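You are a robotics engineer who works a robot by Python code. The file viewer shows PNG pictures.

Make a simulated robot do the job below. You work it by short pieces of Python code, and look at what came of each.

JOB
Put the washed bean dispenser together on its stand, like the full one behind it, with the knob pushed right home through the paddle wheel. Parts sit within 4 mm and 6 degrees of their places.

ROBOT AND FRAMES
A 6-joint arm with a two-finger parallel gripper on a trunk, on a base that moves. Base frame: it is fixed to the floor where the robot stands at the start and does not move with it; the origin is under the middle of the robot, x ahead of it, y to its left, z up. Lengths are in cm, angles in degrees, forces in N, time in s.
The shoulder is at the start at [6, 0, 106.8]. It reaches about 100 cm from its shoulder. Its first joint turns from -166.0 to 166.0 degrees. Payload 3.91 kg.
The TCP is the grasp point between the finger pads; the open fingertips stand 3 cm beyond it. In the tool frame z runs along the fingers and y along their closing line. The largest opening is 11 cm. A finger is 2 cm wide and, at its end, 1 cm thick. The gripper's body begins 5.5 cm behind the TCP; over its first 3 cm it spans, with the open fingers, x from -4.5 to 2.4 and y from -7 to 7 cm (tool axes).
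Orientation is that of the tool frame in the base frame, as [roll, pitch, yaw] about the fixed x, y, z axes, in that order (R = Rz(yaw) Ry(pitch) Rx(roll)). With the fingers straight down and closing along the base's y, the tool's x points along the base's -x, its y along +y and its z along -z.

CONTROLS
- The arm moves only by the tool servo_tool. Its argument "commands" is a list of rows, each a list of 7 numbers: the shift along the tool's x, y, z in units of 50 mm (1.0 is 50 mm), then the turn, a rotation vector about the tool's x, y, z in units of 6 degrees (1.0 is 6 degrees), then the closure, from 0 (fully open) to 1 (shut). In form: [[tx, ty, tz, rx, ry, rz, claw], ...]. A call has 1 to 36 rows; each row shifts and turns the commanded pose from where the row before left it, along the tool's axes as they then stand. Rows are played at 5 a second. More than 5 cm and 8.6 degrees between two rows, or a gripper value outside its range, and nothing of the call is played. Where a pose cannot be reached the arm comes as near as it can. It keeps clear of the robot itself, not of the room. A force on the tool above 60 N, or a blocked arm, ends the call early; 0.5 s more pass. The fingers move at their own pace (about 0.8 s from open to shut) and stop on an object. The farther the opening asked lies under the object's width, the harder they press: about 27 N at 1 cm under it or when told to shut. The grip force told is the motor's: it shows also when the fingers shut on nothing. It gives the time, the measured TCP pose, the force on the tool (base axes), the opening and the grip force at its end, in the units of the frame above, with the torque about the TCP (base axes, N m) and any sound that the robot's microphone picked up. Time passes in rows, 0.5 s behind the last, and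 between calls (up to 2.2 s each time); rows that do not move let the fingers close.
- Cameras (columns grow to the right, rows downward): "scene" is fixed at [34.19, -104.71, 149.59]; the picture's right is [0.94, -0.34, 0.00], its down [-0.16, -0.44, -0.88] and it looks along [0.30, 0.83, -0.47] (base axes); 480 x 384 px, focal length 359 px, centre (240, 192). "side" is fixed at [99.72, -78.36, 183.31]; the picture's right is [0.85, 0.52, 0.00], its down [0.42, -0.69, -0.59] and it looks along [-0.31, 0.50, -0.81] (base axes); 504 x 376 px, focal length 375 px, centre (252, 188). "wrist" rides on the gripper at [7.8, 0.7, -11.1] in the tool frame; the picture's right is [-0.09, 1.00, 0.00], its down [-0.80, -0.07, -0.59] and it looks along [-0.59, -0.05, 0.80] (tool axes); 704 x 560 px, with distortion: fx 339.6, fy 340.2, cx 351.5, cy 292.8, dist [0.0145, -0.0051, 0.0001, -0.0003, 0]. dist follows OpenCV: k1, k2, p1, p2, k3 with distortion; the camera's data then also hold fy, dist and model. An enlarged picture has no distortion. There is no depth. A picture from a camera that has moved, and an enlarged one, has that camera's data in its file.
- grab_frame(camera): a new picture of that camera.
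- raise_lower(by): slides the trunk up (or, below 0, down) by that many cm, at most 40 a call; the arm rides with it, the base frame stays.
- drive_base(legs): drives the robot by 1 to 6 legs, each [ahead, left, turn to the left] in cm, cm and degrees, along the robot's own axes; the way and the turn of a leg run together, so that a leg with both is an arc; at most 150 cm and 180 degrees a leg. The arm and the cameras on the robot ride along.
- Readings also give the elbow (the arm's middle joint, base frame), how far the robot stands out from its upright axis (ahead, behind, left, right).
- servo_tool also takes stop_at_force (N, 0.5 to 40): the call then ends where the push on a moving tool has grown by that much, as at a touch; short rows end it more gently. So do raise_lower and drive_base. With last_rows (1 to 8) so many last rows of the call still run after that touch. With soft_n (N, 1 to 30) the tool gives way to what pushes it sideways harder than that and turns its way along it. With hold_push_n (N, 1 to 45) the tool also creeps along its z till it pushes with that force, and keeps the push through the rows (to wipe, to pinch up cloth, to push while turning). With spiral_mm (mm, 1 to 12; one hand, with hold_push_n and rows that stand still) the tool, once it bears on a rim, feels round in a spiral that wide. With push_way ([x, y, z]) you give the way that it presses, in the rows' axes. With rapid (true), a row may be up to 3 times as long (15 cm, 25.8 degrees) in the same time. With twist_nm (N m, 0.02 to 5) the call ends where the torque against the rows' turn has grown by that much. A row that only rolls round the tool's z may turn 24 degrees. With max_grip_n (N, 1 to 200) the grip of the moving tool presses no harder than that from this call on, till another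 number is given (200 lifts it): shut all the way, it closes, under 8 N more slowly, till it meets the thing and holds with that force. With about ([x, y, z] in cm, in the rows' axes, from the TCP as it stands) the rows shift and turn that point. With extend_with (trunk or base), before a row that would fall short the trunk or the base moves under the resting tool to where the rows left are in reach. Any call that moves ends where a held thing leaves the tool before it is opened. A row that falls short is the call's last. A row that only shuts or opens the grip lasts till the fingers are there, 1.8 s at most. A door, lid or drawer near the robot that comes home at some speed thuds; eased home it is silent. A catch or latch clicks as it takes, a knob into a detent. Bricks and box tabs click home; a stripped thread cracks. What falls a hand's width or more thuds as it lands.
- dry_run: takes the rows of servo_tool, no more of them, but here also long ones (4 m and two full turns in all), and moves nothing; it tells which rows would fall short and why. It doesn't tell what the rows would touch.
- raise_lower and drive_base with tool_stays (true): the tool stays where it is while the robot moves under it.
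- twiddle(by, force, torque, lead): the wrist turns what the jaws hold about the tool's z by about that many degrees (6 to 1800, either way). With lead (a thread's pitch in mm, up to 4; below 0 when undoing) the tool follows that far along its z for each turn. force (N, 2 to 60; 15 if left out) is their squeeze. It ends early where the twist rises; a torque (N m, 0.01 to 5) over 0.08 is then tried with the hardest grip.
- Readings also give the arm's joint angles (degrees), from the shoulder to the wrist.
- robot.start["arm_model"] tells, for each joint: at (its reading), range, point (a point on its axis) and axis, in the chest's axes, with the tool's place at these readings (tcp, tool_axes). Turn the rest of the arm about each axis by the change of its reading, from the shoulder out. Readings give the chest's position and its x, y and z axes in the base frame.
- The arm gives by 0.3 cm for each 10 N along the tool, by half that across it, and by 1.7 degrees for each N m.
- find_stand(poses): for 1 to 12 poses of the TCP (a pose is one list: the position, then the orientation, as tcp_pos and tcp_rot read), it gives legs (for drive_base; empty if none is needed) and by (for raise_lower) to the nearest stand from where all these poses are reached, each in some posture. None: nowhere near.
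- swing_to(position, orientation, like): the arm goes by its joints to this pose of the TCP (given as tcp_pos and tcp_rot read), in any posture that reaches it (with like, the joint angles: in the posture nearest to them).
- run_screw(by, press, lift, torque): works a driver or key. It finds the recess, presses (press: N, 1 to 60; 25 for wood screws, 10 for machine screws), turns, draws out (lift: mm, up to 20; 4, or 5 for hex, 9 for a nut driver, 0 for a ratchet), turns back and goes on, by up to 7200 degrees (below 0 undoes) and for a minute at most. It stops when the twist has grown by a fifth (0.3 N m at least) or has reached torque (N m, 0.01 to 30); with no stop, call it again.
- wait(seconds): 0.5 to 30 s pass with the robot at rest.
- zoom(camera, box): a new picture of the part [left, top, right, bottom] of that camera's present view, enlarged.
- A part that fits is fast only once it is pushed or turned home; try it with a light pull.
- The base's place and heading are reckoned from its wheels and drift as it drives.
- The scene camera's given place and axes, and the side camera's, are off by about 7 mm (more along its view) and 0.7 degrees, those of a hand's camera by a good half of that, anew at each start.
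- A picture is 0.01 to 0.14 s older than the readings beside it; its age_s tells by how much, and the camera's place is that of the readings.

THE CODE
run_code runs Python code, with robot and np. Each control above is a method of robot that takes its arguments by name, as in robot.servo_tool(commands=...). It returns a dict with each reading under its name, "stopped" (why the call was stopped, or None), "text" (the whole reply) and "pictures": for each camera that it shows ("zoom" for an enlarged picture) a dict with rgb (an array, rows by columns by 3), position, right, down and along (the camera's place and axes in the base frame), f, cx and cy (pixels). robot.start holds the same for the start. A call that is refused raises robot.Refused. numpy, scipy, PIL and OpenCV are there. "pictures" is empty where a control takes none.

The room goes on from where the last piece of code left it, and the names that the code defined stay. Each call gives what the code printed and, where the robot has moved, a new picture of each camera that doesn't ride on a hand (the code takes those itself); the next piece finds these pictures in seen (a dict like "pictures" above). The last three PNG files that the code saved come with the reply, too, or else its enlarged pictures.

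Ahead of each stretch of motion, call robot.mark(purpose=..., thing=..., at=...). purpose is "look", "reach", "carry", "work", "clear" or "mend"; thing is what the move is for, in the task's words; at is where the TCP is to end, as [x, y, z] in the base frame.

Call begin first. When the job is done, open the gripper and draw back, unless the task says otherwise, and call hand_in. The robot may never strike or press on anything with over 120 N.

Request:
begin()

```text
The code runs in /workdir/runs/start0.
clock: 0.0
tcp_pos: [17.95, -43.37, 105.6]
tcp_rot: [179.9, 0.0, 179.9]
wrist_force: [0.7, 0.1, -0.1]
moment: [-0.02, -0.01, -0.01]
width: 11.0
finger_force: 0.0
joint angles: [66.2, 26.7, 0.0, 91.3, 0.0, 62.0, -66.2]
elbow: [11.83, -13.42, 147.57]
trunk travel left (down, up): [-48.3, 5.7]
robot x, y, heading: [0.21, 0.13, -0.0]
stands out: [29.0, 28.0, 28.0, 50.3]
chest position: [-0.09, -0.13, 106.72]
chest axes: [[1.0, 0.0, 0.0], [0.0, 1.0, 0.0013], [0.0, -0.0013, 1.0]]
at 0 s; pictures: scene, side
```

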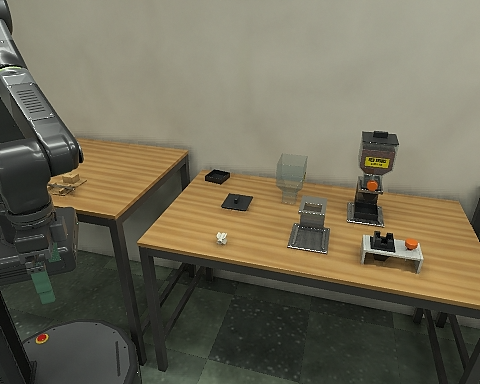

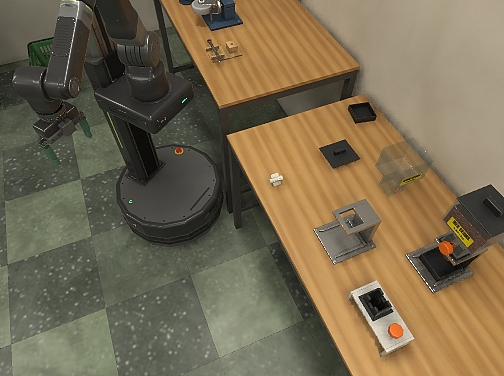

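```python
import json
print(robot.start.keys())
for k,v in robot.start.items():
    if k not in('pictures',): print(k, v)
for k,v in robot.start['pictures'].items():
    print(k,{a:b for a,b in v.items() if a!='rgb'})
r=robot.zoom(camera='scene',box=[340,120,420,230])
r=robot.zoom(camera='scene',box=[260,140,360,260])
r=robot.zoom(camera='scene',box=[350,215,435,280])
```

```text
dict_keys(['stopped', 'text', 'clock', 'tcp_pos', 'tcp_rot', 'wrist_force', 'moment', 'width', 'finger_force', 'joint angles', 'elbow', 'trunk travel left (down, up)', 'robot x, y, heading', 'stands out', 'chest position', 'chest axes', 'pictures', 'arm_model'])
stopped None
text clock: 0.0
tcp_pos: [17.95, -43.37, 105.6]
tcp_rot: [179.9, 0.0, 179.9]
wrist_force: [0.7, 0.1, -0.1]
moment: [-0.02, -0.01, -0.01]
width: 11.0
finger_force: 0.0
joint angles: [66.2, 26.7, 0.0, 91.3, 0.0, 62.0, -66.2]
elbow: [11.83, -13.42, 147.57]
trunk travel left (down, up): [-48.3, 5.7]
robot x, y, heading: [0.21, 0.13, -0.0]
stands out: [29.0, 28.0, 28.0, 50.3]
chest position: [-0.09, -0.13, 106.72]
chest axes: [[1.0, 0.0, 0.0], [0.0, 1.0, 0.0013], [0.0, -0.0013, 1.0]]
clock 0.0
tcp_pos [17.95, -43.37, 105.6]
tcp_rot [179.9, 0.0, 179.9]
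wrist_force [0.7, 0.1, -0.1]
moment [-0.02, -0.01, -0.01]
width 11.0
finger_force 0.0
joint angles [66.2, 26.7, 0.0, 91.3, 0.0, 62.0, -66.2]
elbow [11.83, -13.42, 147.57]
trunk travel left (down, up) [-48.3, 5.7]
robot x, y, heading [0.21, 0.13, -0.0]
stands out [29.0, 28.0, 28.0, 50.3]
chest position [-0.09, -0.13, 106.72]
chest axes [[1.0, 0.0, 0.0], [0.0, 1.0, 0.0013], [0.0, -0.0013, 1.0]]
arm_model {'at': [66.21, 26.72, 0.0, 91.31, -0.01, 61.96, -66.21], 'range': [[-164.0, 164.0], [-84.0, 118.0], [0.0, 0.0], [2.0, 152.0], [-164.0, 164.0], [-115.0, 115.0], [-172.0, 172.0]], 'point': [[6.0, 0.12, -17.99], [6.0, 0.14, 0.01], [8.34, -5.15, 11.54], [12.0, -13.41, 40.69], [15.15, -20.58, 30.87], [17.91, -42.99, 19.4], [17.91, -43.0, 12.4]], 'axis': [[0.0, -0.0013, -1.0], [0.9151, 0.4033, -0.0006], [0.0, 0.0, 0.0], [0.9151, 0.4033, -0.0006], [0.356, -0.8083, -0.4689], [0.915, 0.4034, -0.0007], [-0.0001, -0.0016, -1.0]], 'slides': [False, False, False, False, False, False, False], 'tcp': [17.91, -43.02, -1.1], 'tool_axes': [[-1.0, 0.0, 0.0001], [0.0, 1.0, -0.0016], [-0.0001, -0.0016, -1.0]]}
scene {'position': array([  34.19, -104.71,  149.59]), 'right': array([ 0.9416, -0.3369,  0.    ]), 'down': array([-0.1585, -0.4431, -0.8824]), 'along': array([ 0.2972,  0.8308, -0.4706]), 'f': 359.4, 'cx': 240.0, 'cy': 192.0, 'age_s': 0.109}
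wrist {'position': array([ 10.09, -42.66, 116.61]), 'right': array([0.0879, 0.9961, 0.0021]), 'down': array([ 0.8012, -0.0719,  0.594 ]), 'along': array([ 0.5918, -0.0506, -0.8045]), 'f': 339.6, 'cx': 351.5, 'cy': 292.8, 'fy': 340.2, 'dist': array([ 0.0145, -0.0051,  0.0001, -0.0003,  0.    ]), 'model': 'radial', 'age_s': 0.098}
side {'position': array([ 99.72, -78.36, 183.31]), 'right': array([0.8542, 0.5199, 0.    ]), 'down': array([ 0.4208, -0.6914, -0.5872]), 'along': array([-0.3053,  0.5016, -0.8094]), 'f': 375.0, 'cx': 252.0, 'cy': 188.0, 'age_s': 0.095}
at 0 s; pictures: 002_zoom.png, 003_zoom.png, 004_zoom.png
```

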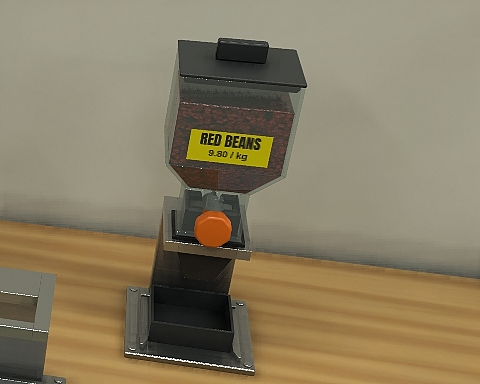

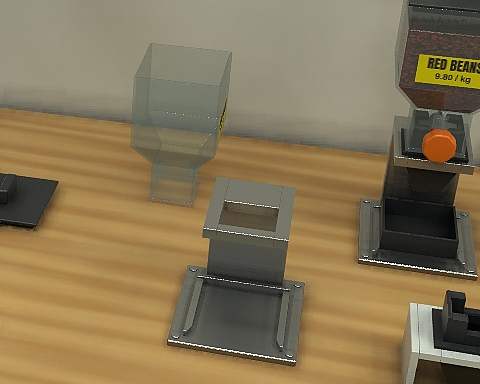

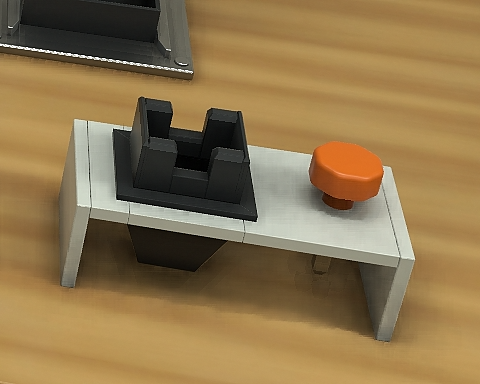

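```python
r=robot.zoom(camera='side',box=[335,270,430,365])
r=robot.zoom(camera='side',box=[305,190,390,270])
r=robot.zoom(camera='side',box=[395,175,504,300])
```

```text
at 0 s; pictures: 005_zoom.png, 006_zoom.png, 007_zoom.png
```

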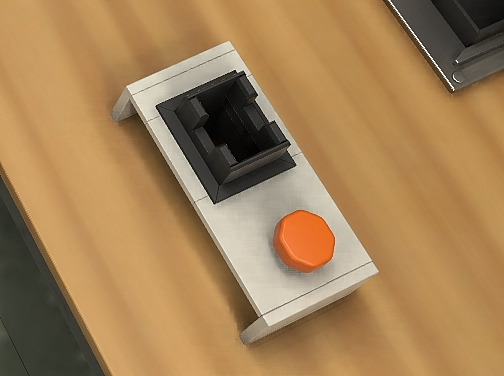

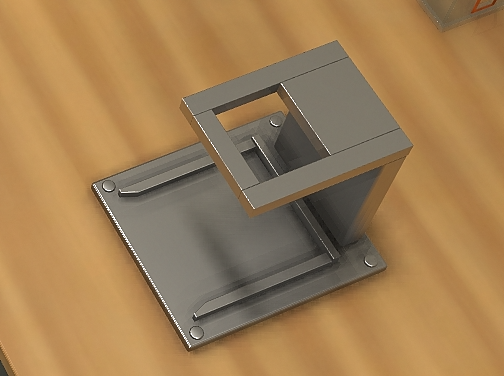

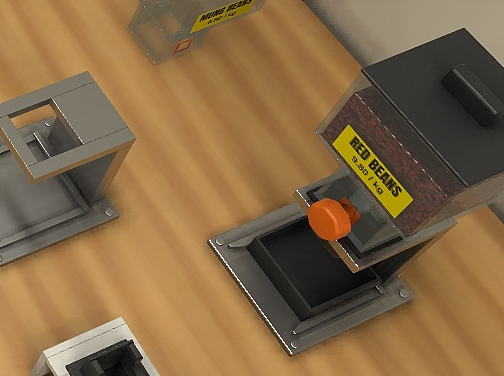

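```python
r=robot.zoom(camera='side',box=[256,163,296,197])
r=robot.zoom(camera='scene',box=[201,222,241,254])
r=robot.zoom(camera='side',box=[360,130,445,205])
```

```text
at 0 s; pictures: 008_zoom.png, 009_zoom.png, 010_zoom.png
```

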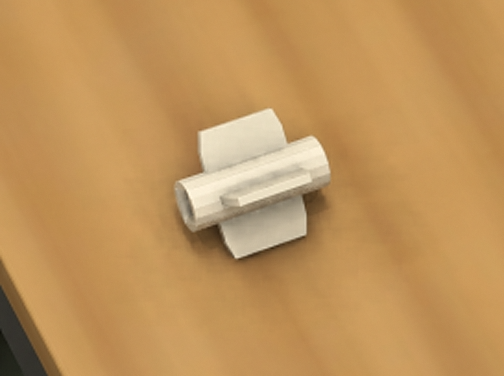

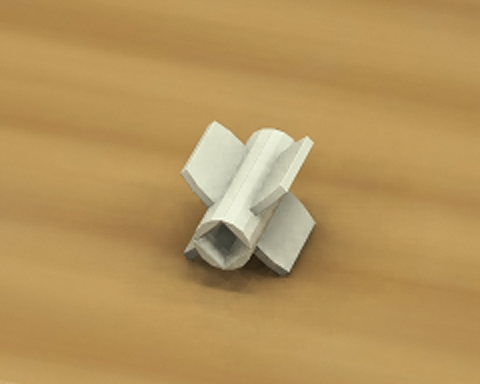

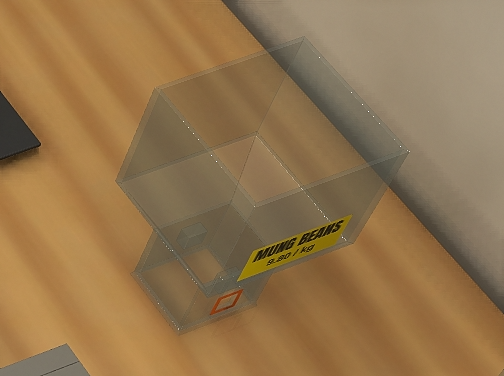

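```python
r=robot.zoom(camera='side',box=[305,92,395,175])
r=robot.zoom(camera='scene',box=[190,155,270,220])
r=robot.zoom(camera='scene',box=[260,145,325,215])
```

```text
at 0 s; pictures: 011_zoom.png, 012_zoom.png, 013_zoom.png
```

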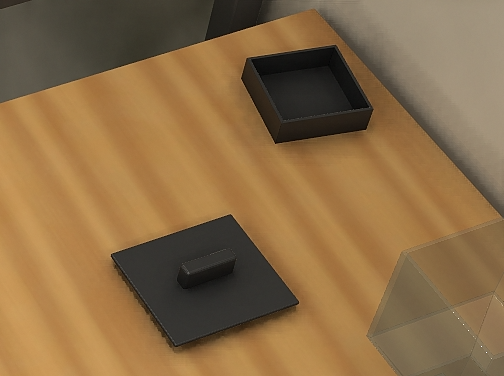

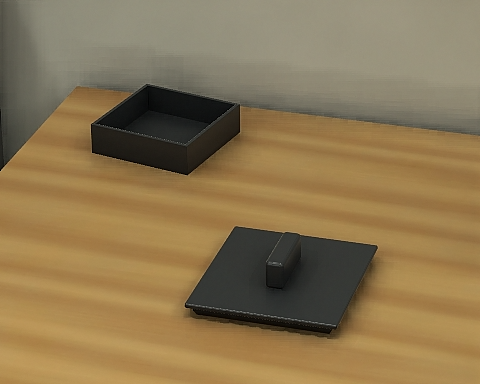

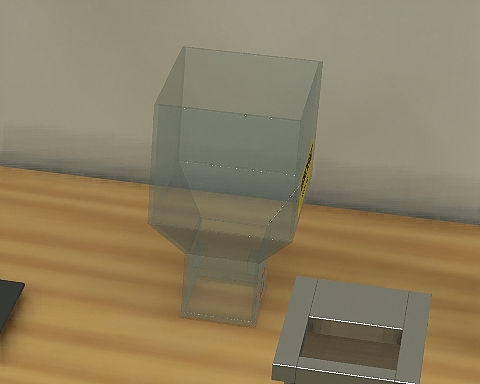

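```python
from PIL import Image, ImageDraw
import cv2
Z={}
def zoom(name,cam,box,up=2,save=True):
    r=robot.zoom(camera=cam,box=box)
    p=r['pictures']['zoom']; p=dict(p); p['up']=up; Z[name]=p
    if save:
        im=Image.fromarray(p['rgb']); im=im.resize((im.width*up,im.height*up),Image.LANCZOS); im.save(name+'.png')
    return p
p=zoom('full_sc','scene',[345,160,400,204])
print({a:b for a,b in p.items() if a!='rgb'},p['rgb'].shape)
p=zoom('full_si','side',[420,222,490,274])
p=zoom('full_sc2','scene',[335,180,400,232])
```

```text
{'position': array([  34.19, -104.71,  149.59]), 'right': array([ 0.9416, -0.3369,  0.    ]), 'down': array([-0.1585, -0.4431, -0.8824]), 'along': array([ 0.2972,  0.8308, -0.4706]), 'f': 3136.4, 'cx': -916.4, 'cy': 279.3, 'age_s': 0.109, 'up': 2} (384, 480, 3)
at 0 s; pictures: full_sc.png, full_si.png, full_sc2.png
```

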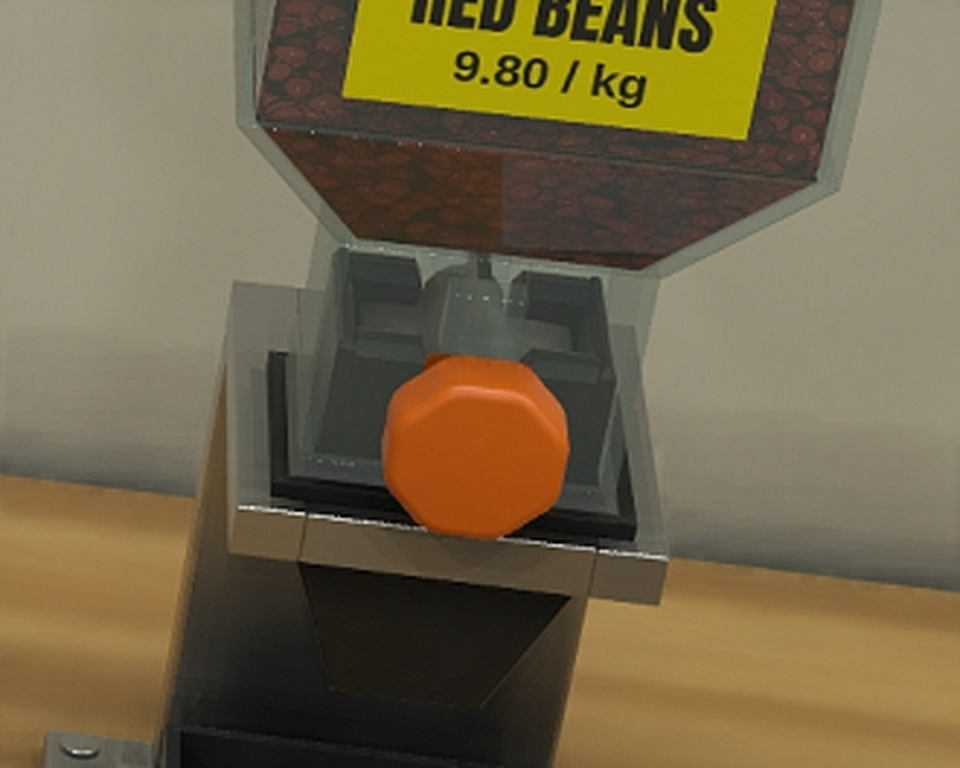

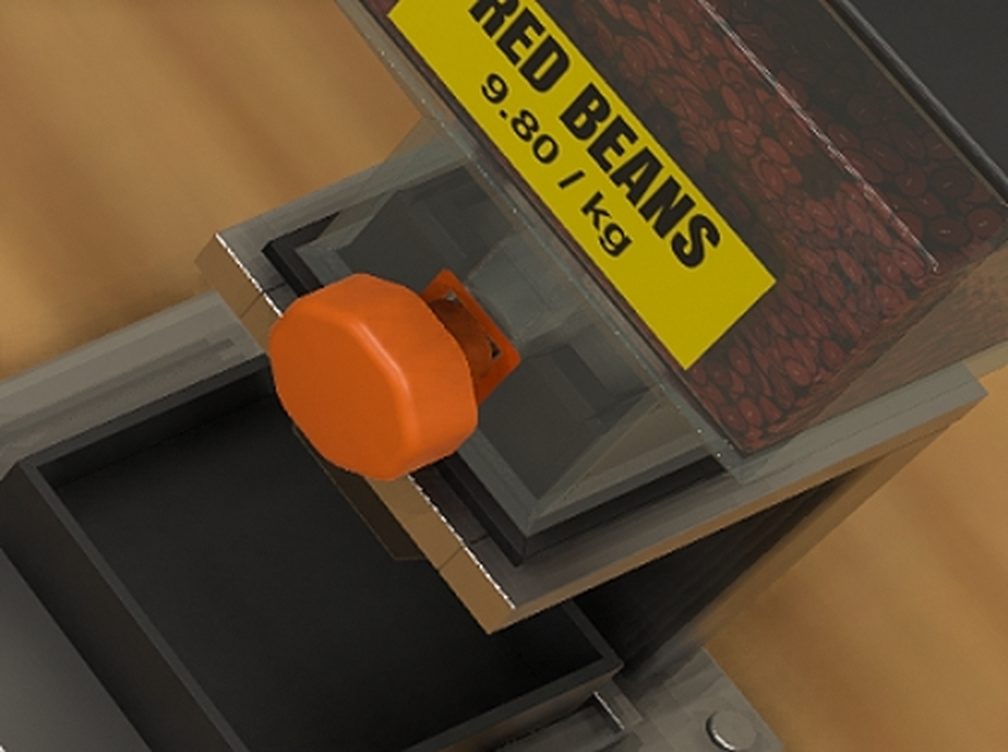

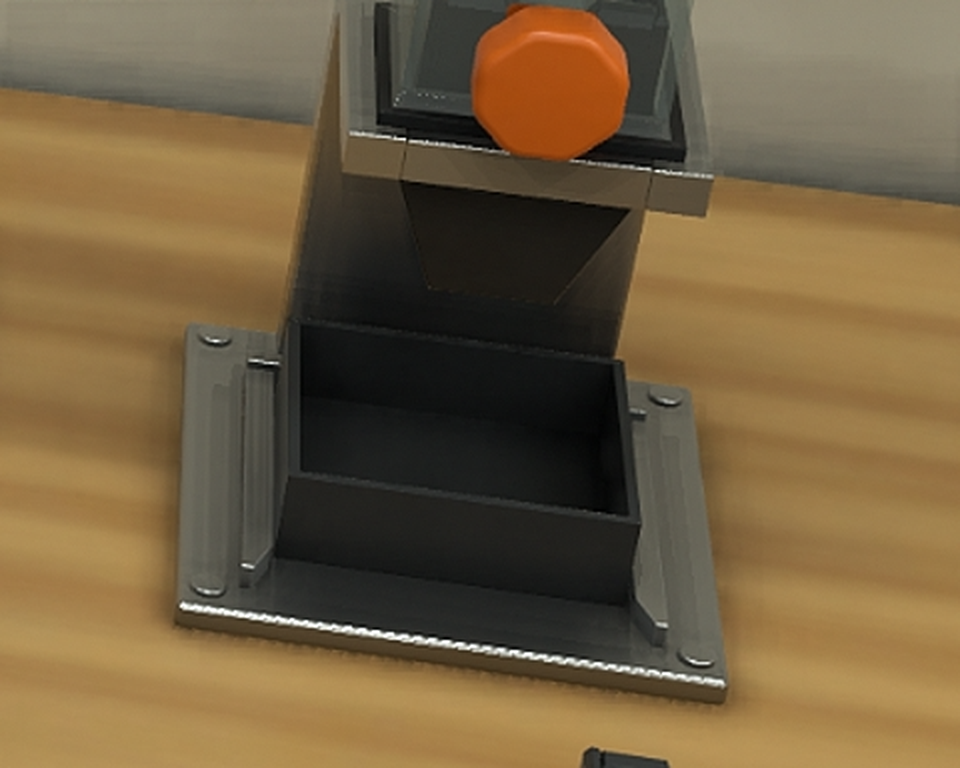

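```python
zoom('st_sc','scene',[272,192,352,256]);zoom('st_si','side',[305,197,395,264]);
def ray(p,u,v):
    up=p.get('up',1)
    u=(u+0.5)/up-0.5; v=(v+0.5)/up-0.5
    x=(u-p['cx'])/p['f']; y=(v-p['cy'])/p.get('fy',p['f'])
    if 'dist' in p and p['dist'] is not None and np.any(p['dist']):
        K=np.array([[p['f'],0,p['cx']],[0,p.get('fy',p['f']),p['cy']],[0,0,1.]])
        x,y=cv2.undistortPoints(np.array([[[u,v]]],float),K,np.array(p['dist'],float))[0,0]
    d=x*np.array(p['right'])+y*np.array(p['down'])+np.array(p['along'])
    return np.array(p['position'],float),d/np.linalg.norm(d)
def tri(*obs):
    A=np.zeros((3,3));b=np.zeros(3);rs=[]
    for p,u,v in obs:
        if isinstance(p,str): p=Z[p]
        o,d=ray(p,u,v);M=np.eye(3)-np.outer(d,d);A+=M;b+=M@o;rs.append((o,M))
    X=np.linalg.solve(A,b)
    return X,max(np.linalg.norm(M@(X-o)) for o,M in rs)
def onz(p,u,v,z):
    if isinstance(p,str): p=Z[p]
    o,d=ray(p,u,v);return o+d*(z-o[2])/d[2]
def proj(p,X):
    if isinstance(p,str): p=Z[p]
    X=np.asarray(X,float)-p['position'];zc=X@p['along'];x=X@p['right']/zc;y=X@p['down']/zc
    if 'dist' in p and p['dist'] is not None:
        k1,k2,p1,p2,k3=p['dist'];r2=x*x+y*y;s=1+k1*r2+k2*r2*r2+k3*r2**3
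        x,y=x*s+2*p1*x*y+p2*(r2+2*x*x),y*s+p1*(r2+2*y*y)+2*p2*x*y
    u=x*p['f']+p['cx'];v=y*p.get('fy',p['f'])+p['cy'];up=p.get('up',1)
    return np.stack([(u+0.5)*up-0.5,(v+0.5)*up-0.5],-1)
np.set_printoptions(precision=2,suppress=True)
```

```text
at 0 s; pictures: st_sc.png, st_si.png
```

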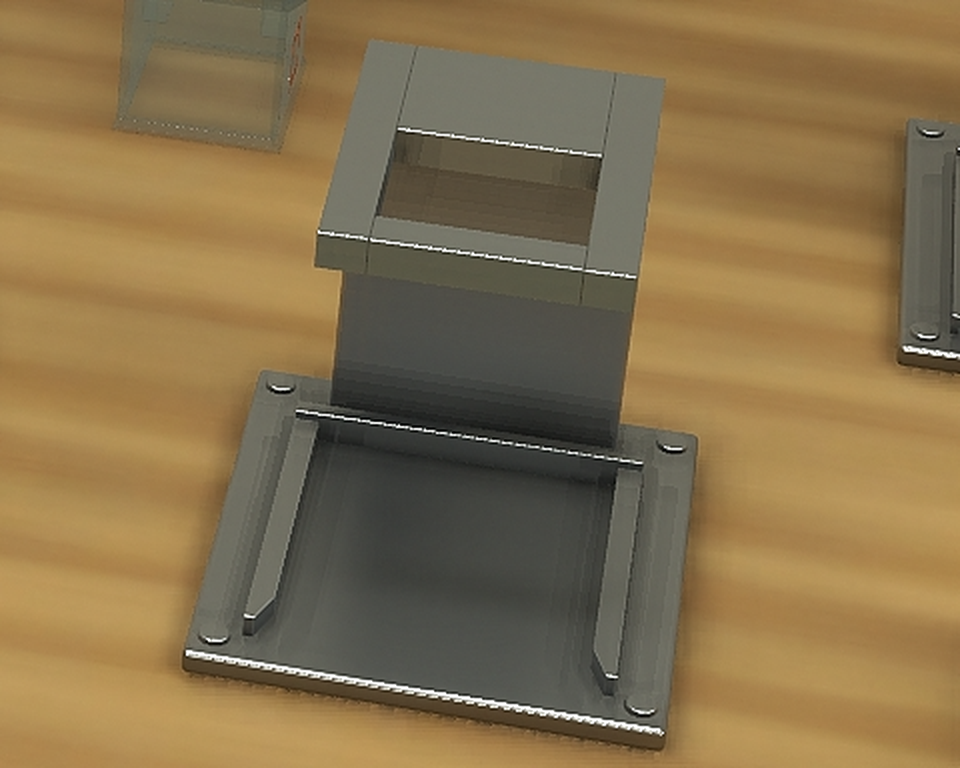

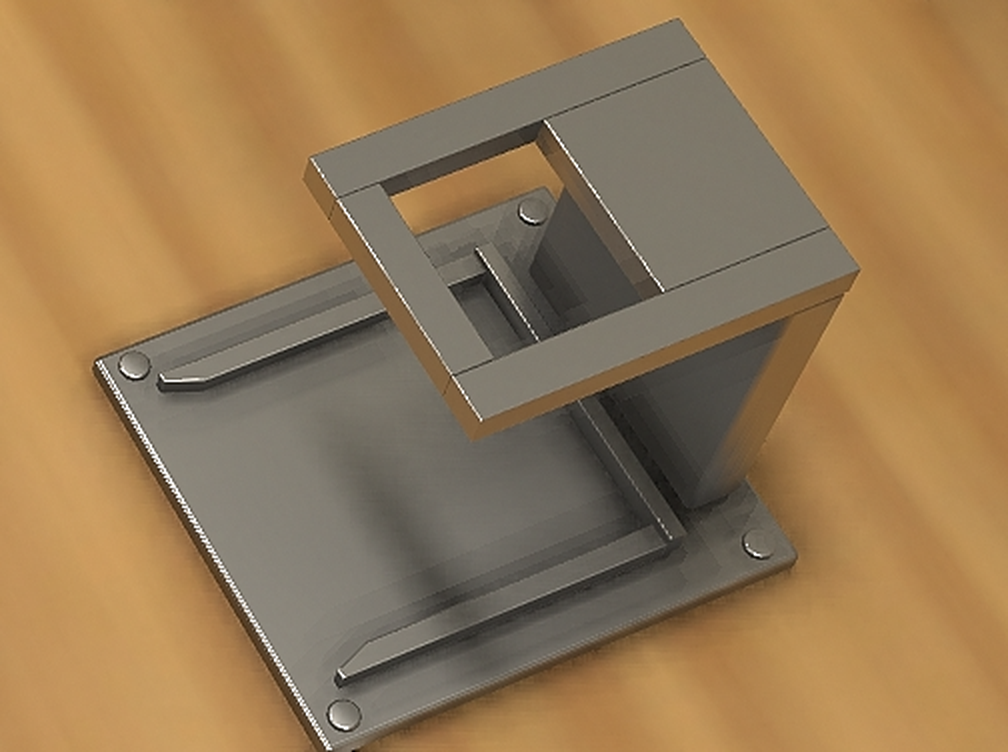

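```python
pairs={
'top_FL':((318,231),(311,157)),'top_FR':((637,276),(484,421)),'top_BL':((370,40),(679,18)),'top_BR':((666,79),(859,270)),
'hole_BL':((398,128),(545,120)),'hole_BR':((602,155),(665,292)),'hole_FL':((375,215),(381,184)),'hole_FR':((588,246),(495,358)),
'scr_FL':((214,634),(134,364)),'scr_FR':((641,705),(344,714)),'scr_BL':((281,384),(532,210)),'scr_BR':((672,443),(757,544)),
'rail_L':((249,617),(161,379)),'rail_R':((609,679),(340,674)),'stop_L':((296,411),(477,249)),'stop_R':((643,464),(672,541))}
P={}
for k,(a,b) in pairs.items():
    X,e=tri(('st_sc',*a),('st_si',*b));P[k]=X;print(k,X,round(e,2))
zoom('rk_sc','scene',[352,218,432,282]);zoom('rk_si','side',[335,272,440,360]);
```

```text
top_FL [ 88.59 -12.34  85.87] 0.16
top_FR [ 95.87 -17.52  85.86] 0.16
top_BL [95.52 -2.66 85.81] 0.17
top_BR [102.7   -7.99  85.9 ] 0.16
hole_BL [93.62 -7.87 85.87] 0.16
hole_BR [ 98.48 -11.34  85.88] 0.17
hole_FL [ 90.57 -12.11  85.85] 0.18
hole_FR [ 95.39 -15.65  85.89] 0.13
scr_FL [ 85.68 -13.35  73.2 ] 0.11
scr_FR [ 95.7  -20.57  73.22] 0.11
scr_BL [93.77 -2.04 73.22] 0.14
scr_BR [103.77  -9.33  73.27] 0.17
rail_L [ 86.63 -13.7   73.79] 0.15
rail_R [ 95.11 -19.73  73.69] 0.12
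stop_L [92.9  -4.7  73.99] 0.19
stop_R [101.6  -10.99  74.03] 0.17
at 0 s; pictures: rk_sc.png, rk_si.png
```

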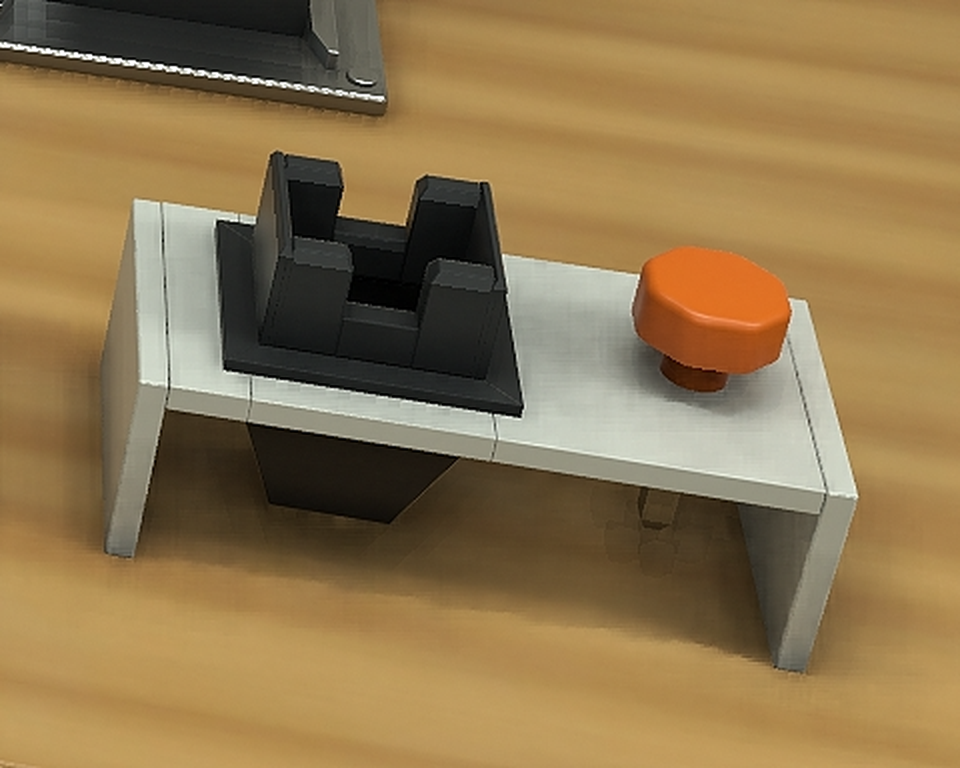

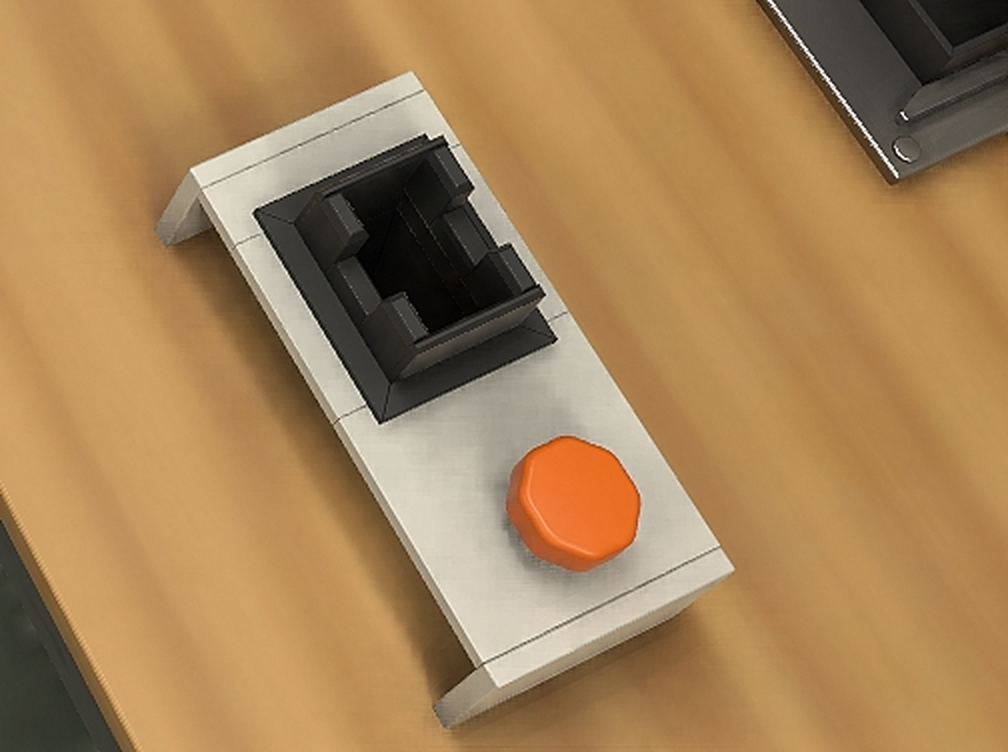

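```python
pairs={
'rk_FL':((139,381),(190,168)),'rk_FR':((858,496),(499,686)),'rk_BL':((135,199),(412,71)),'rk_BR':((806,300),(734,569)),
'rk_footL':((133,557),(166,246)),'rk_footR':((805,672),(447,729)),
'fl_FL':((223,360),(254,211)),'fl_FR':((523,405),(382,421)),'fl_BL':((217,221),(427,134)),
'knob':((716,283),(580,498))}
for k,(a,b) in pairs.items():
    X,e=tri(('rk_sc',*a),('rk_si',*b));P[k]=X;print(k,X,round(e,2))
def zoomg(name,cam,box,g=0.6,up=2):
    p=zoom(name,cam,box,up,save=False)
    im=(255*(p['rgb']/255.)**g).astype(np.uint8)
    im=Image.fromarray(im);im.resize((im.width*up,im.height*up),Image.LANCZOS).save(name+'.png');return p
zoomg('ch_sc','scene',[362,226,407,266]);zoomg('ch_si','side',[352,279,404,321]);zoomg('kn_si','side',[378,316,414,344],g=1)
```

```text
rk_FL [103.53 -29.89  78.31] 0.12
rk_FR [118.   -40.32  78.38] 0.09
rk_BL [108.71 -22.73  78.33] 0.13
rk_BR [123.1  -33.16  78.42] 0.12
rk_footL [104.14 -30.29  72.44] 0.09
rk_footR [118.04 -40.29  72.45] 0.09
fl_FL [105.9  -30.3   78.67] 0.15
fl_FR [112.01 -34.73  78.81] 0.11
fl_BL [109.91 -24.76  78.63] 0.12
knob [117.73 -34.78  81.37] 0.18
at 0 s; pictures: ch_sc.png, ch_si.png, kn_si.png
```

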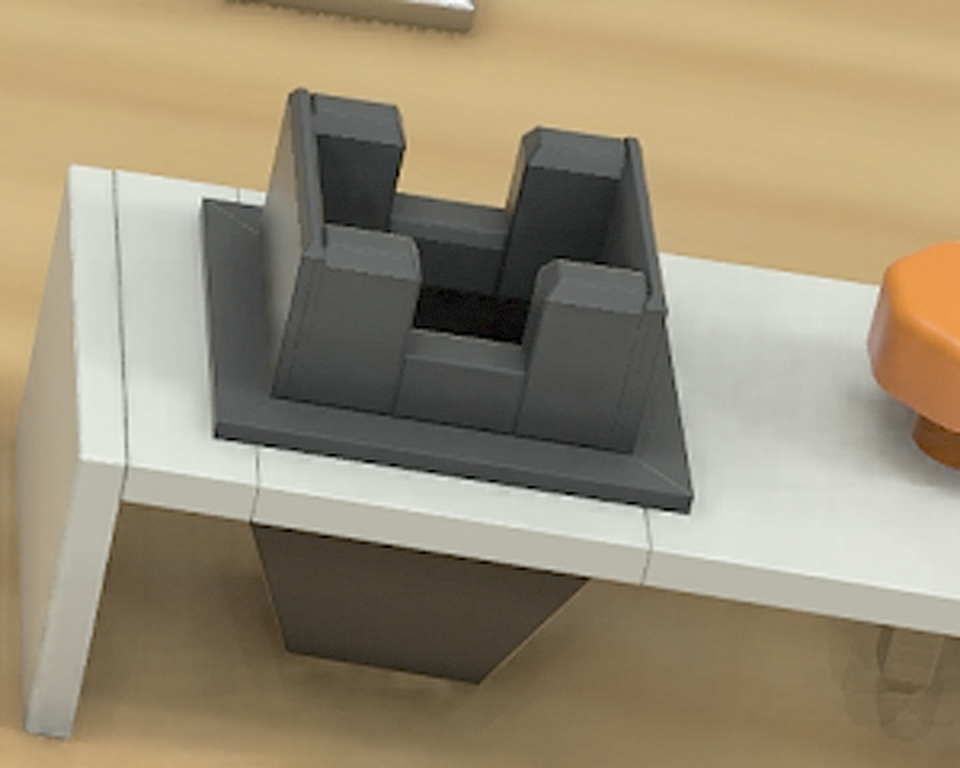

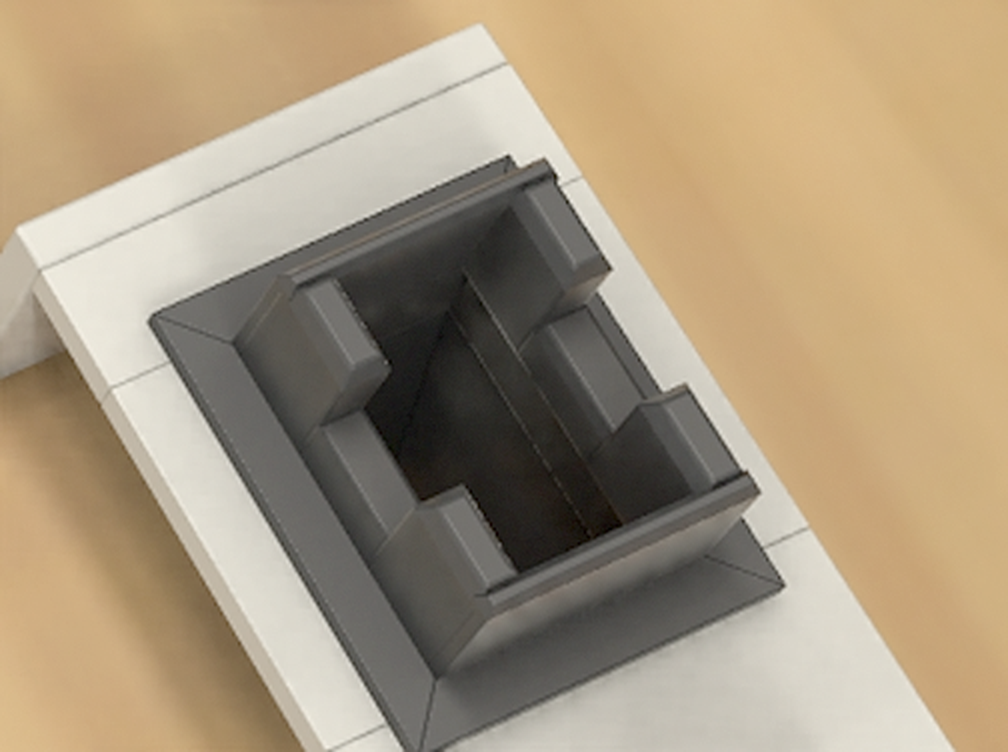

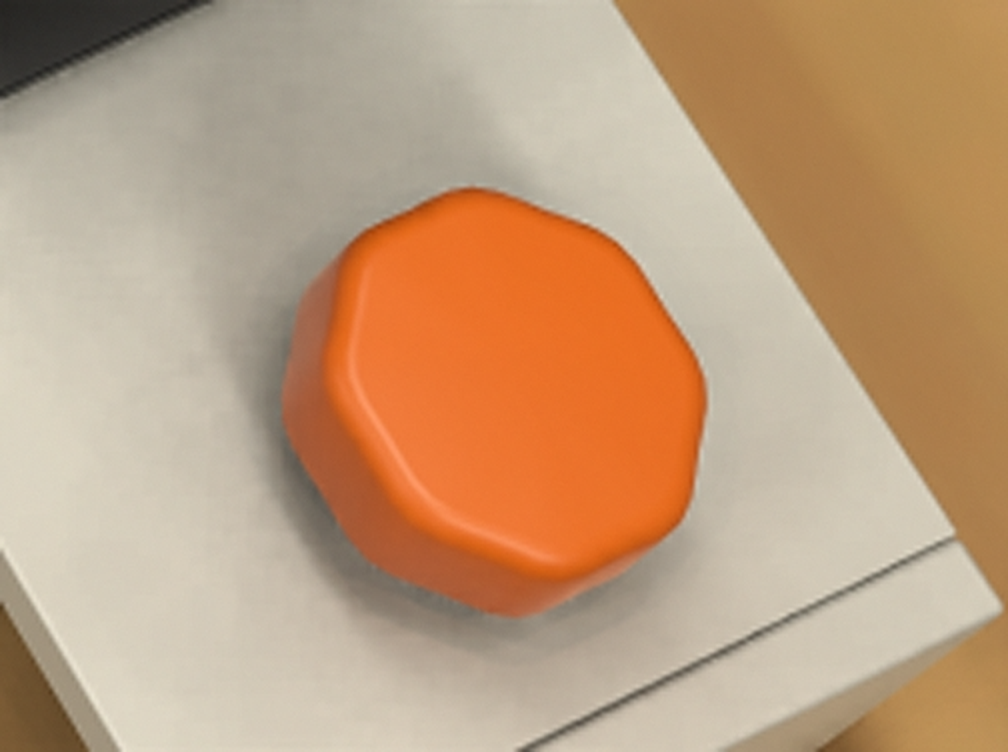

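```python
th=np.radians(54.4); O=np.array([94.5,-11.75,0]); A=np.array([np.cos(th),np.sin(th),0]);B=np.array([-np.sin(th),np.cos(th),0]);UP=np.array([0,0,1.])
RT=np.stack([A,B,UP],1)
def T(X): return RT.T@(np.asarray(X)-O)
def W(t): return O+RT@np.asarray(t,float)
for k,v in P.items(): print(k,T(v))
def trip(n1,n2,pairs):
    for k,(a,b) in pairs.items():
        X,e=tri((n1,*a),(n2,*b));P[k]=X;print(k,X,'T',T(X),round(e,2))
trip('ch_sc','ch_si',{'c_flFL':((215,423),(151,318)),'c_flBL':((203,199),(510,156)),'c_wFL':((273,395),(235,343)),'c_wFR':((632,452),(436,679)),
'c_tFL':((305,250),(284,276)),'c_tBL':((298,90),(543,160)),'c_tBR':((632,139),(748,473)),'c_slotFL':((405,357),(326,428)),'c_slotFR':((524,374),(389,537)),'c_slotbotL':((394,413),(305,443)),'c_slotbotR':((516,433),(373,560))})
zoomg('wh_sc','scene',[209,228,234,248],g=1.3);zoomg('wh_si','side',[263,169,291,190],g=1.3)
```

```text
top_FL [-3.92  4.46 85.87]
top_FR [-3.9  -4.47 85.86]
top_BL [ 7.99  4.47 85.81]
top_BR [ 7.83 -4.48 85.9 ]
hole_BL [ 2.65  2.98 85.87]
hole_BR [ 2.65 -2.99 85.88]
hole_FL [-2.58  2.99 85.85]
hole_FR [-2.65 -2.99 85.89]
scr_FL [-6.43  6.25 73.2 ]
scr_FR [-6.47 -6.11 73.22]
scr_BL [ 7.47  6.24 73.22]
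scr_BR [ 7.36 -6.13 73.27]
rail_L [-6.16  5.26 73.79]
rail_R [-6.13 -5.14 73.69]
stop_L [ 4.8   5.41 73.99]
stop_R [ 4.75 -5.33 74.03]
rk_FL [ -9.49 -17.9   78.31]
rk_FR [ -9.55 -35.74  78.38]
rk_BL [ -0.65 -17.94  78.33]
rk_BR [ -0.76 -35.72  78.42]
rk_footL [ -9.47 -18.63  72.44]
rk_footR [ -9.5  -35.76  72.45]
fl_FL [ -8.45 -20.07  78.67]
fl_FR [ -8.49 -27.61  78.81]
fl_BL [ -1.61 -20.11  78.63]
knob [ -5.21 -32.29  81.37]
c_flFL [105.93 -30.32  78.66] T [ -8.45 -20.1   78.66] 0.15
c_flBL [109.88 -24.82  78.68] T [ -1.67 -20.11  78.68] 0.13
c_wFL [107.23 -30.09  78.78] T [ -7.51 -21.03  78.78] 0.12
c_wFR [111.82 -33.48  78.83] T [ -7.58 -26.74  78.83] 0.12
c_tFL [107.27 -30.07  81.75] T [ -7.46 -21.04  81.75] 0.12
c_tBL [110.03 -26.29  81.93] T [ -2.78 -21.09  81.93] 0.11
c_tBR [114.43 -29.44  81.96] T [ -2.79 -26.5   81.96] 0.08
c_slotFL [108.86 -31.14  79.9 ] T [ -7.41 -22.96  79.9 ] 0.12
c_slotFR [110.3  -32.31  80.01] T [ -7.52 -24.81  80.01] 0.11
c_slotbotL [108.8  -31.12  78.8 ] T [ -7.43 -22.9   78.8 ] 0.03
c_slotbotR [110.37 -32.29  78.8 ] T [ -7.47 -24.86  78.8 ] 0.05
at 0 s; pictures: wh_sc.png, wh_si.png
```

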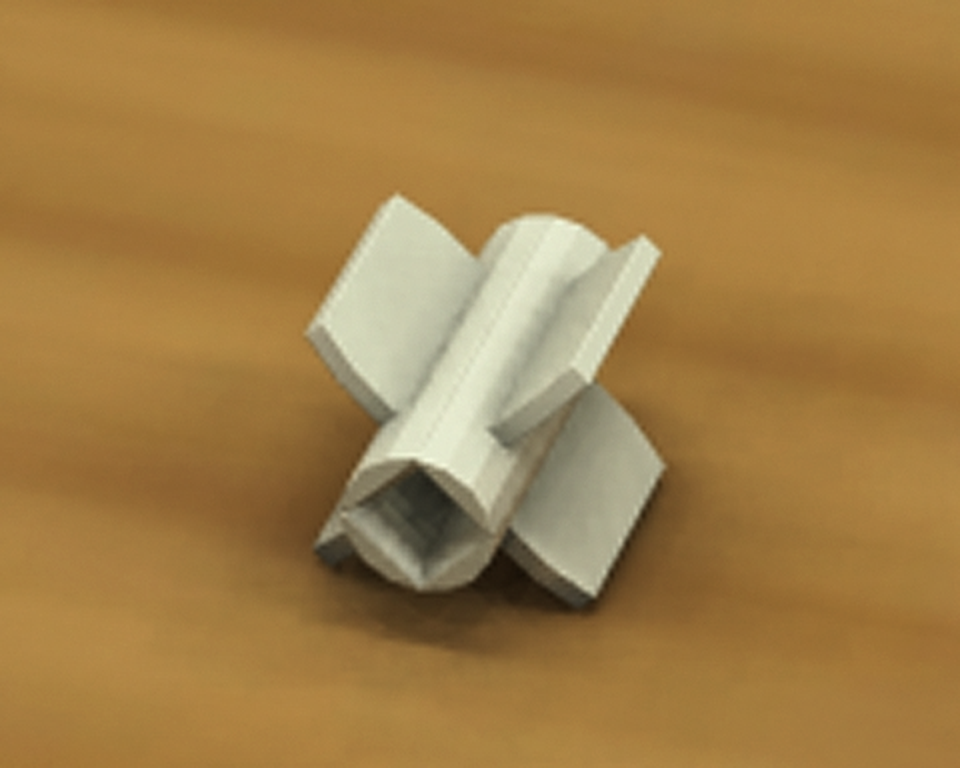

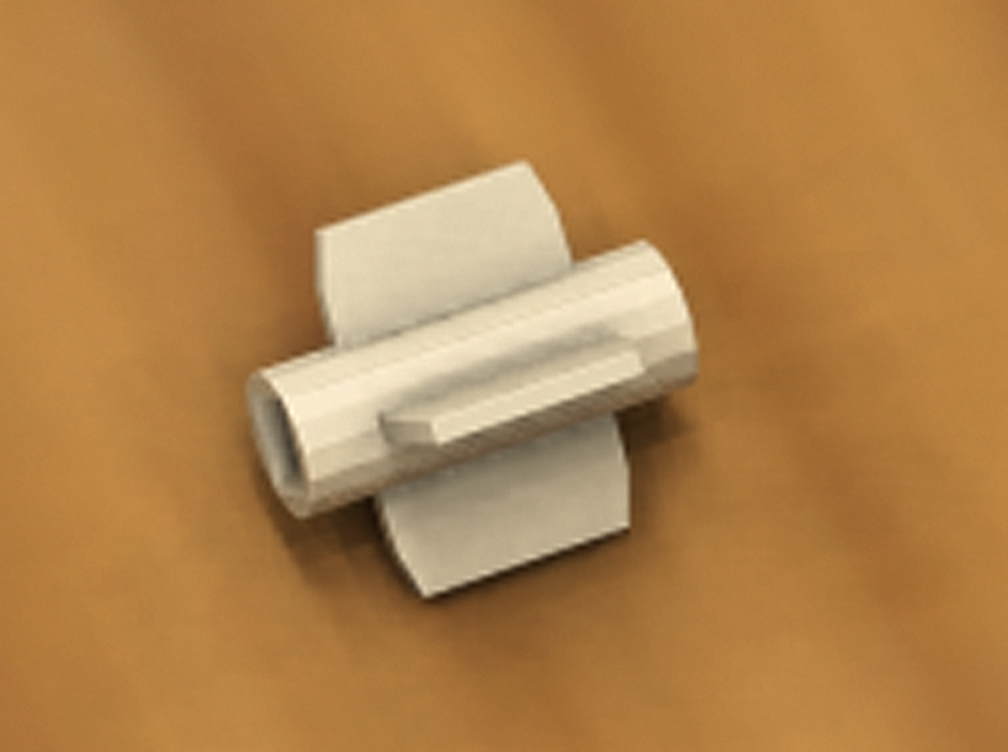

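```python
trip('wh_sc','wh_si',{'w_ULf':((318,323),(317,232)),'w_ULb':((398,195),(526,161)),'w_URf1':((574,367),(431,420)),'w_URf2':((589,383),(439,444)),'w_URb1':((644,235),(634,349)),'w_URb2':((660,252),(643,373)),
'w_LRf':((595,596),(426,597)),'w_LRb':((666,465),(630,525)),'w_holef':((420,524),(280,445))})
zoomg('ho_sc','scene',[262,148,332,210],g=1.0);zoomg('ho_si','side',[366,133,446,200],g=1.0);zoomg('ho_si2','side',[378,165,418,200],g=1.0)
```

```text
w_ULf [61.87 -2.8  75.56] T [-11.72  31.75  75.56] 0.16
w_ULb [63.41 -0.68 75.56] T [-9.1  31.72 75.56] 0.14
w_URf1 [64.3  -4.47 75.52] T [-11.66  28.8   75.52] 0.13
w_URf2 [64.46 -4.55 75.3 ] T [-11.63  28.62  75.3 ] 0.15
w_URb1 [65.78 -2.43 75.6 ] T [-9.14 28.78 75.6 ] 0.15
w_URb2 [65.95 -2.5  75.36] T [-9.1  28.6  75.36] 0.16
w_LRf [64.46 -4.57 72.42] T [-11.65  28.6   72.42] 0.15
w_LRb [65.97 -2.46 72.42] T [-9.05 28.61 72.42] 0.14
w_holef [62.46 -4.55 73.89] T [-12.8   30.24  73.89] 0.14
at 0 s; pictures: ho_sc.png, ho_si.png, ho_si2.png
```

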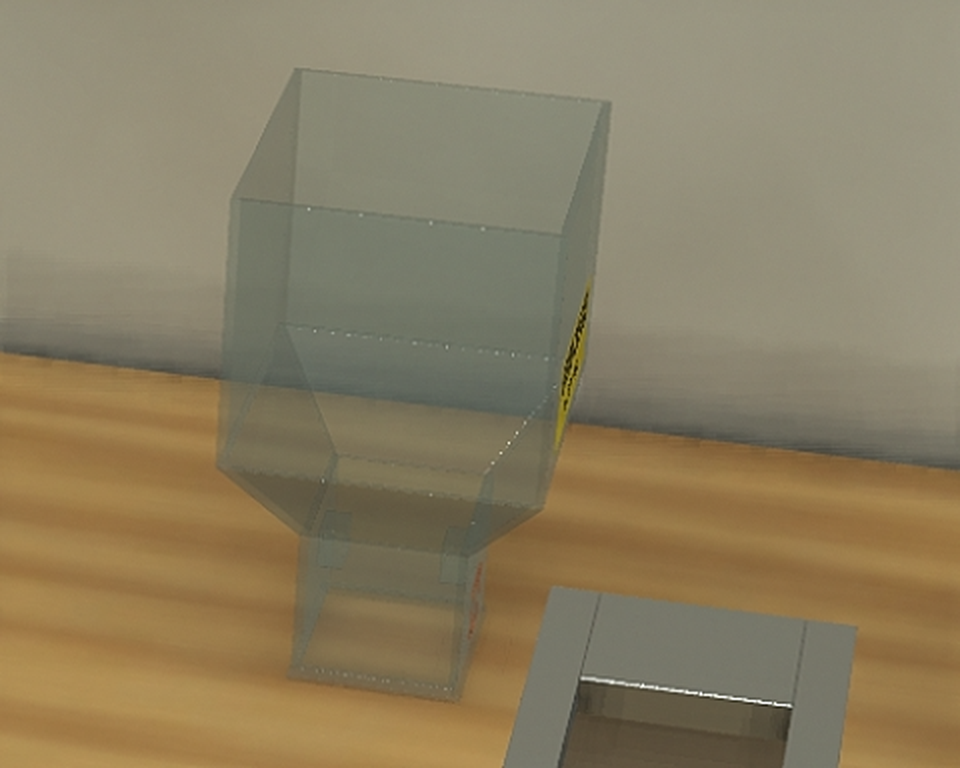

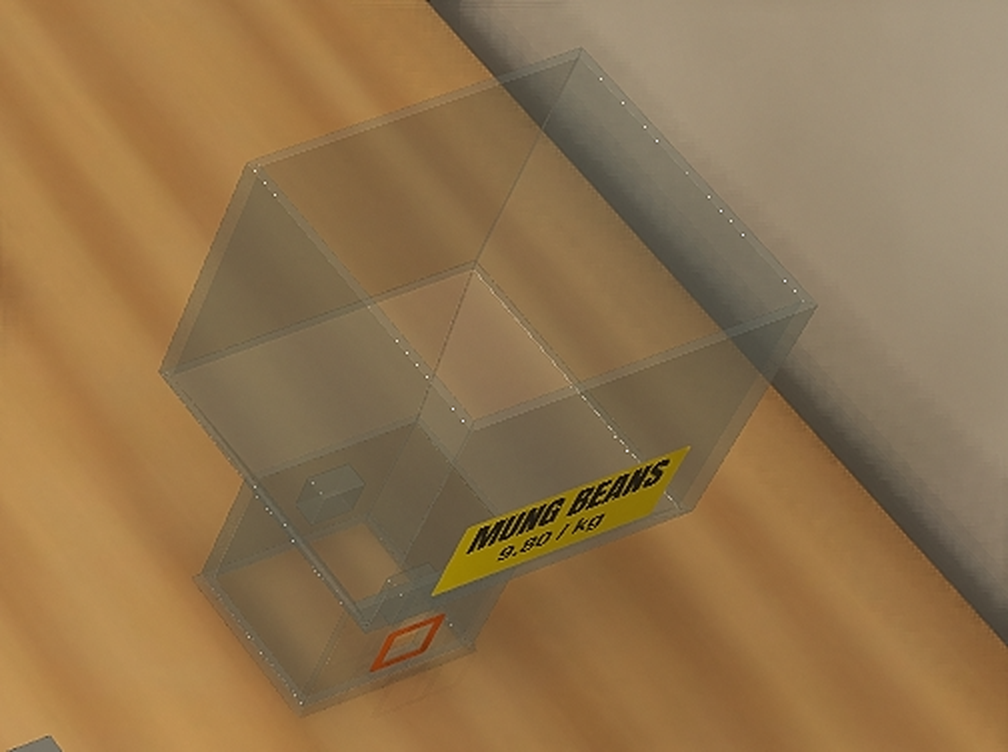

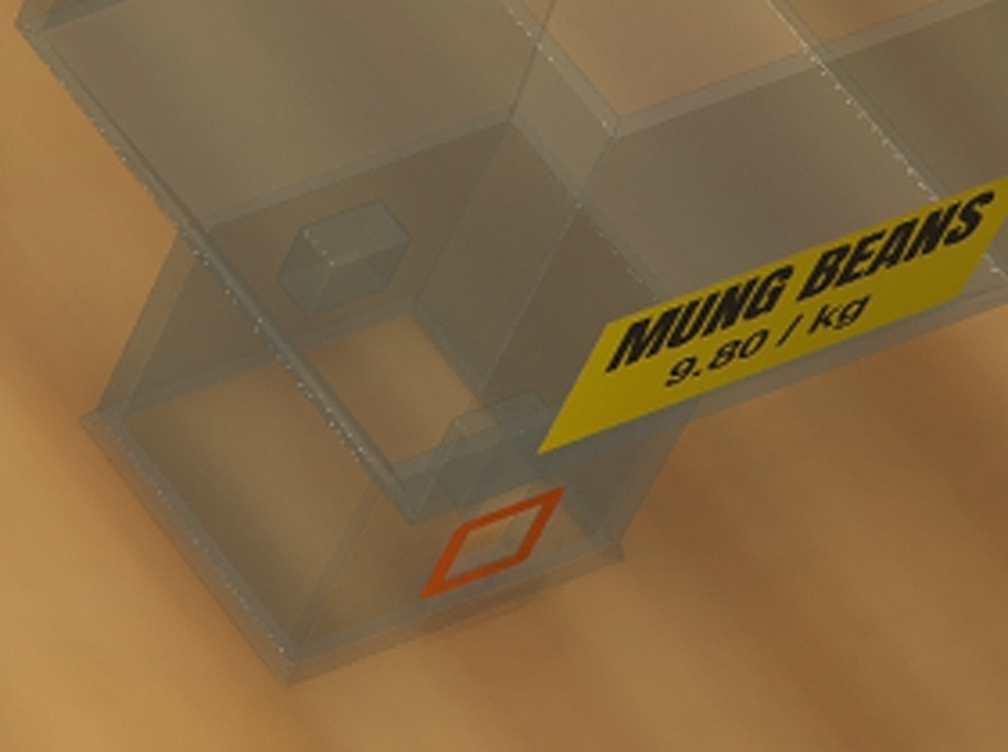

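```python
trip('ho_sc','ho_si',{'h_tFL':((232,197),(247,162)),'h_tBL':((295,68),(582,47)),'h_tBR':((611,102),(818,306)),'h_tFR':((563,235),(470,431)),
'h_mFL':((217,466),(159,373)),'h_mFR':((542,511),(364,630)),'h_bFL':((289,676),(193,578)),'h_bFR':((458,702),(302,716)),'h_nFL':((300,535),(246,480))})
zoomg('lid_sc','scene',[214,186,260,218],g=0.6);zoomg('lid_si','side',[314,134,366,173],g=0.6)
```

```text
h_tFL [93.13 15.41 91.34] T [21.29 16.92 91.34] 0.23
h_tBL [100.12  25.29  91.14] T [33.39 16.99 91.14] 0.22
h_tBR [108.98  18.83  91.13] T [33.29  6.02 91.13] 0.24
h_tFR [101.89   9.12  91.27] T [21.27  6.14 91.27] 0.3
h_mFL [93.14 15.5  81.48] T [21.36 16.97 81.48] 0.22
h_mFR [101.94   9.2   81.41] T [21.36  6.15 81.41] 0.13
h_bFL [96.62 16.11 72.4 ] T [23.89 14.5  72.4 ] 0.19
h_bFR [101.54  12.86  72.16] T [24.11  8.61 72.16] 0.19
h_nFL [96.8  16.16 77.84] T [24.03 14.38 77.84] 0.27
at 0 s; pictures: lid_sc.png, lid_si.png
```

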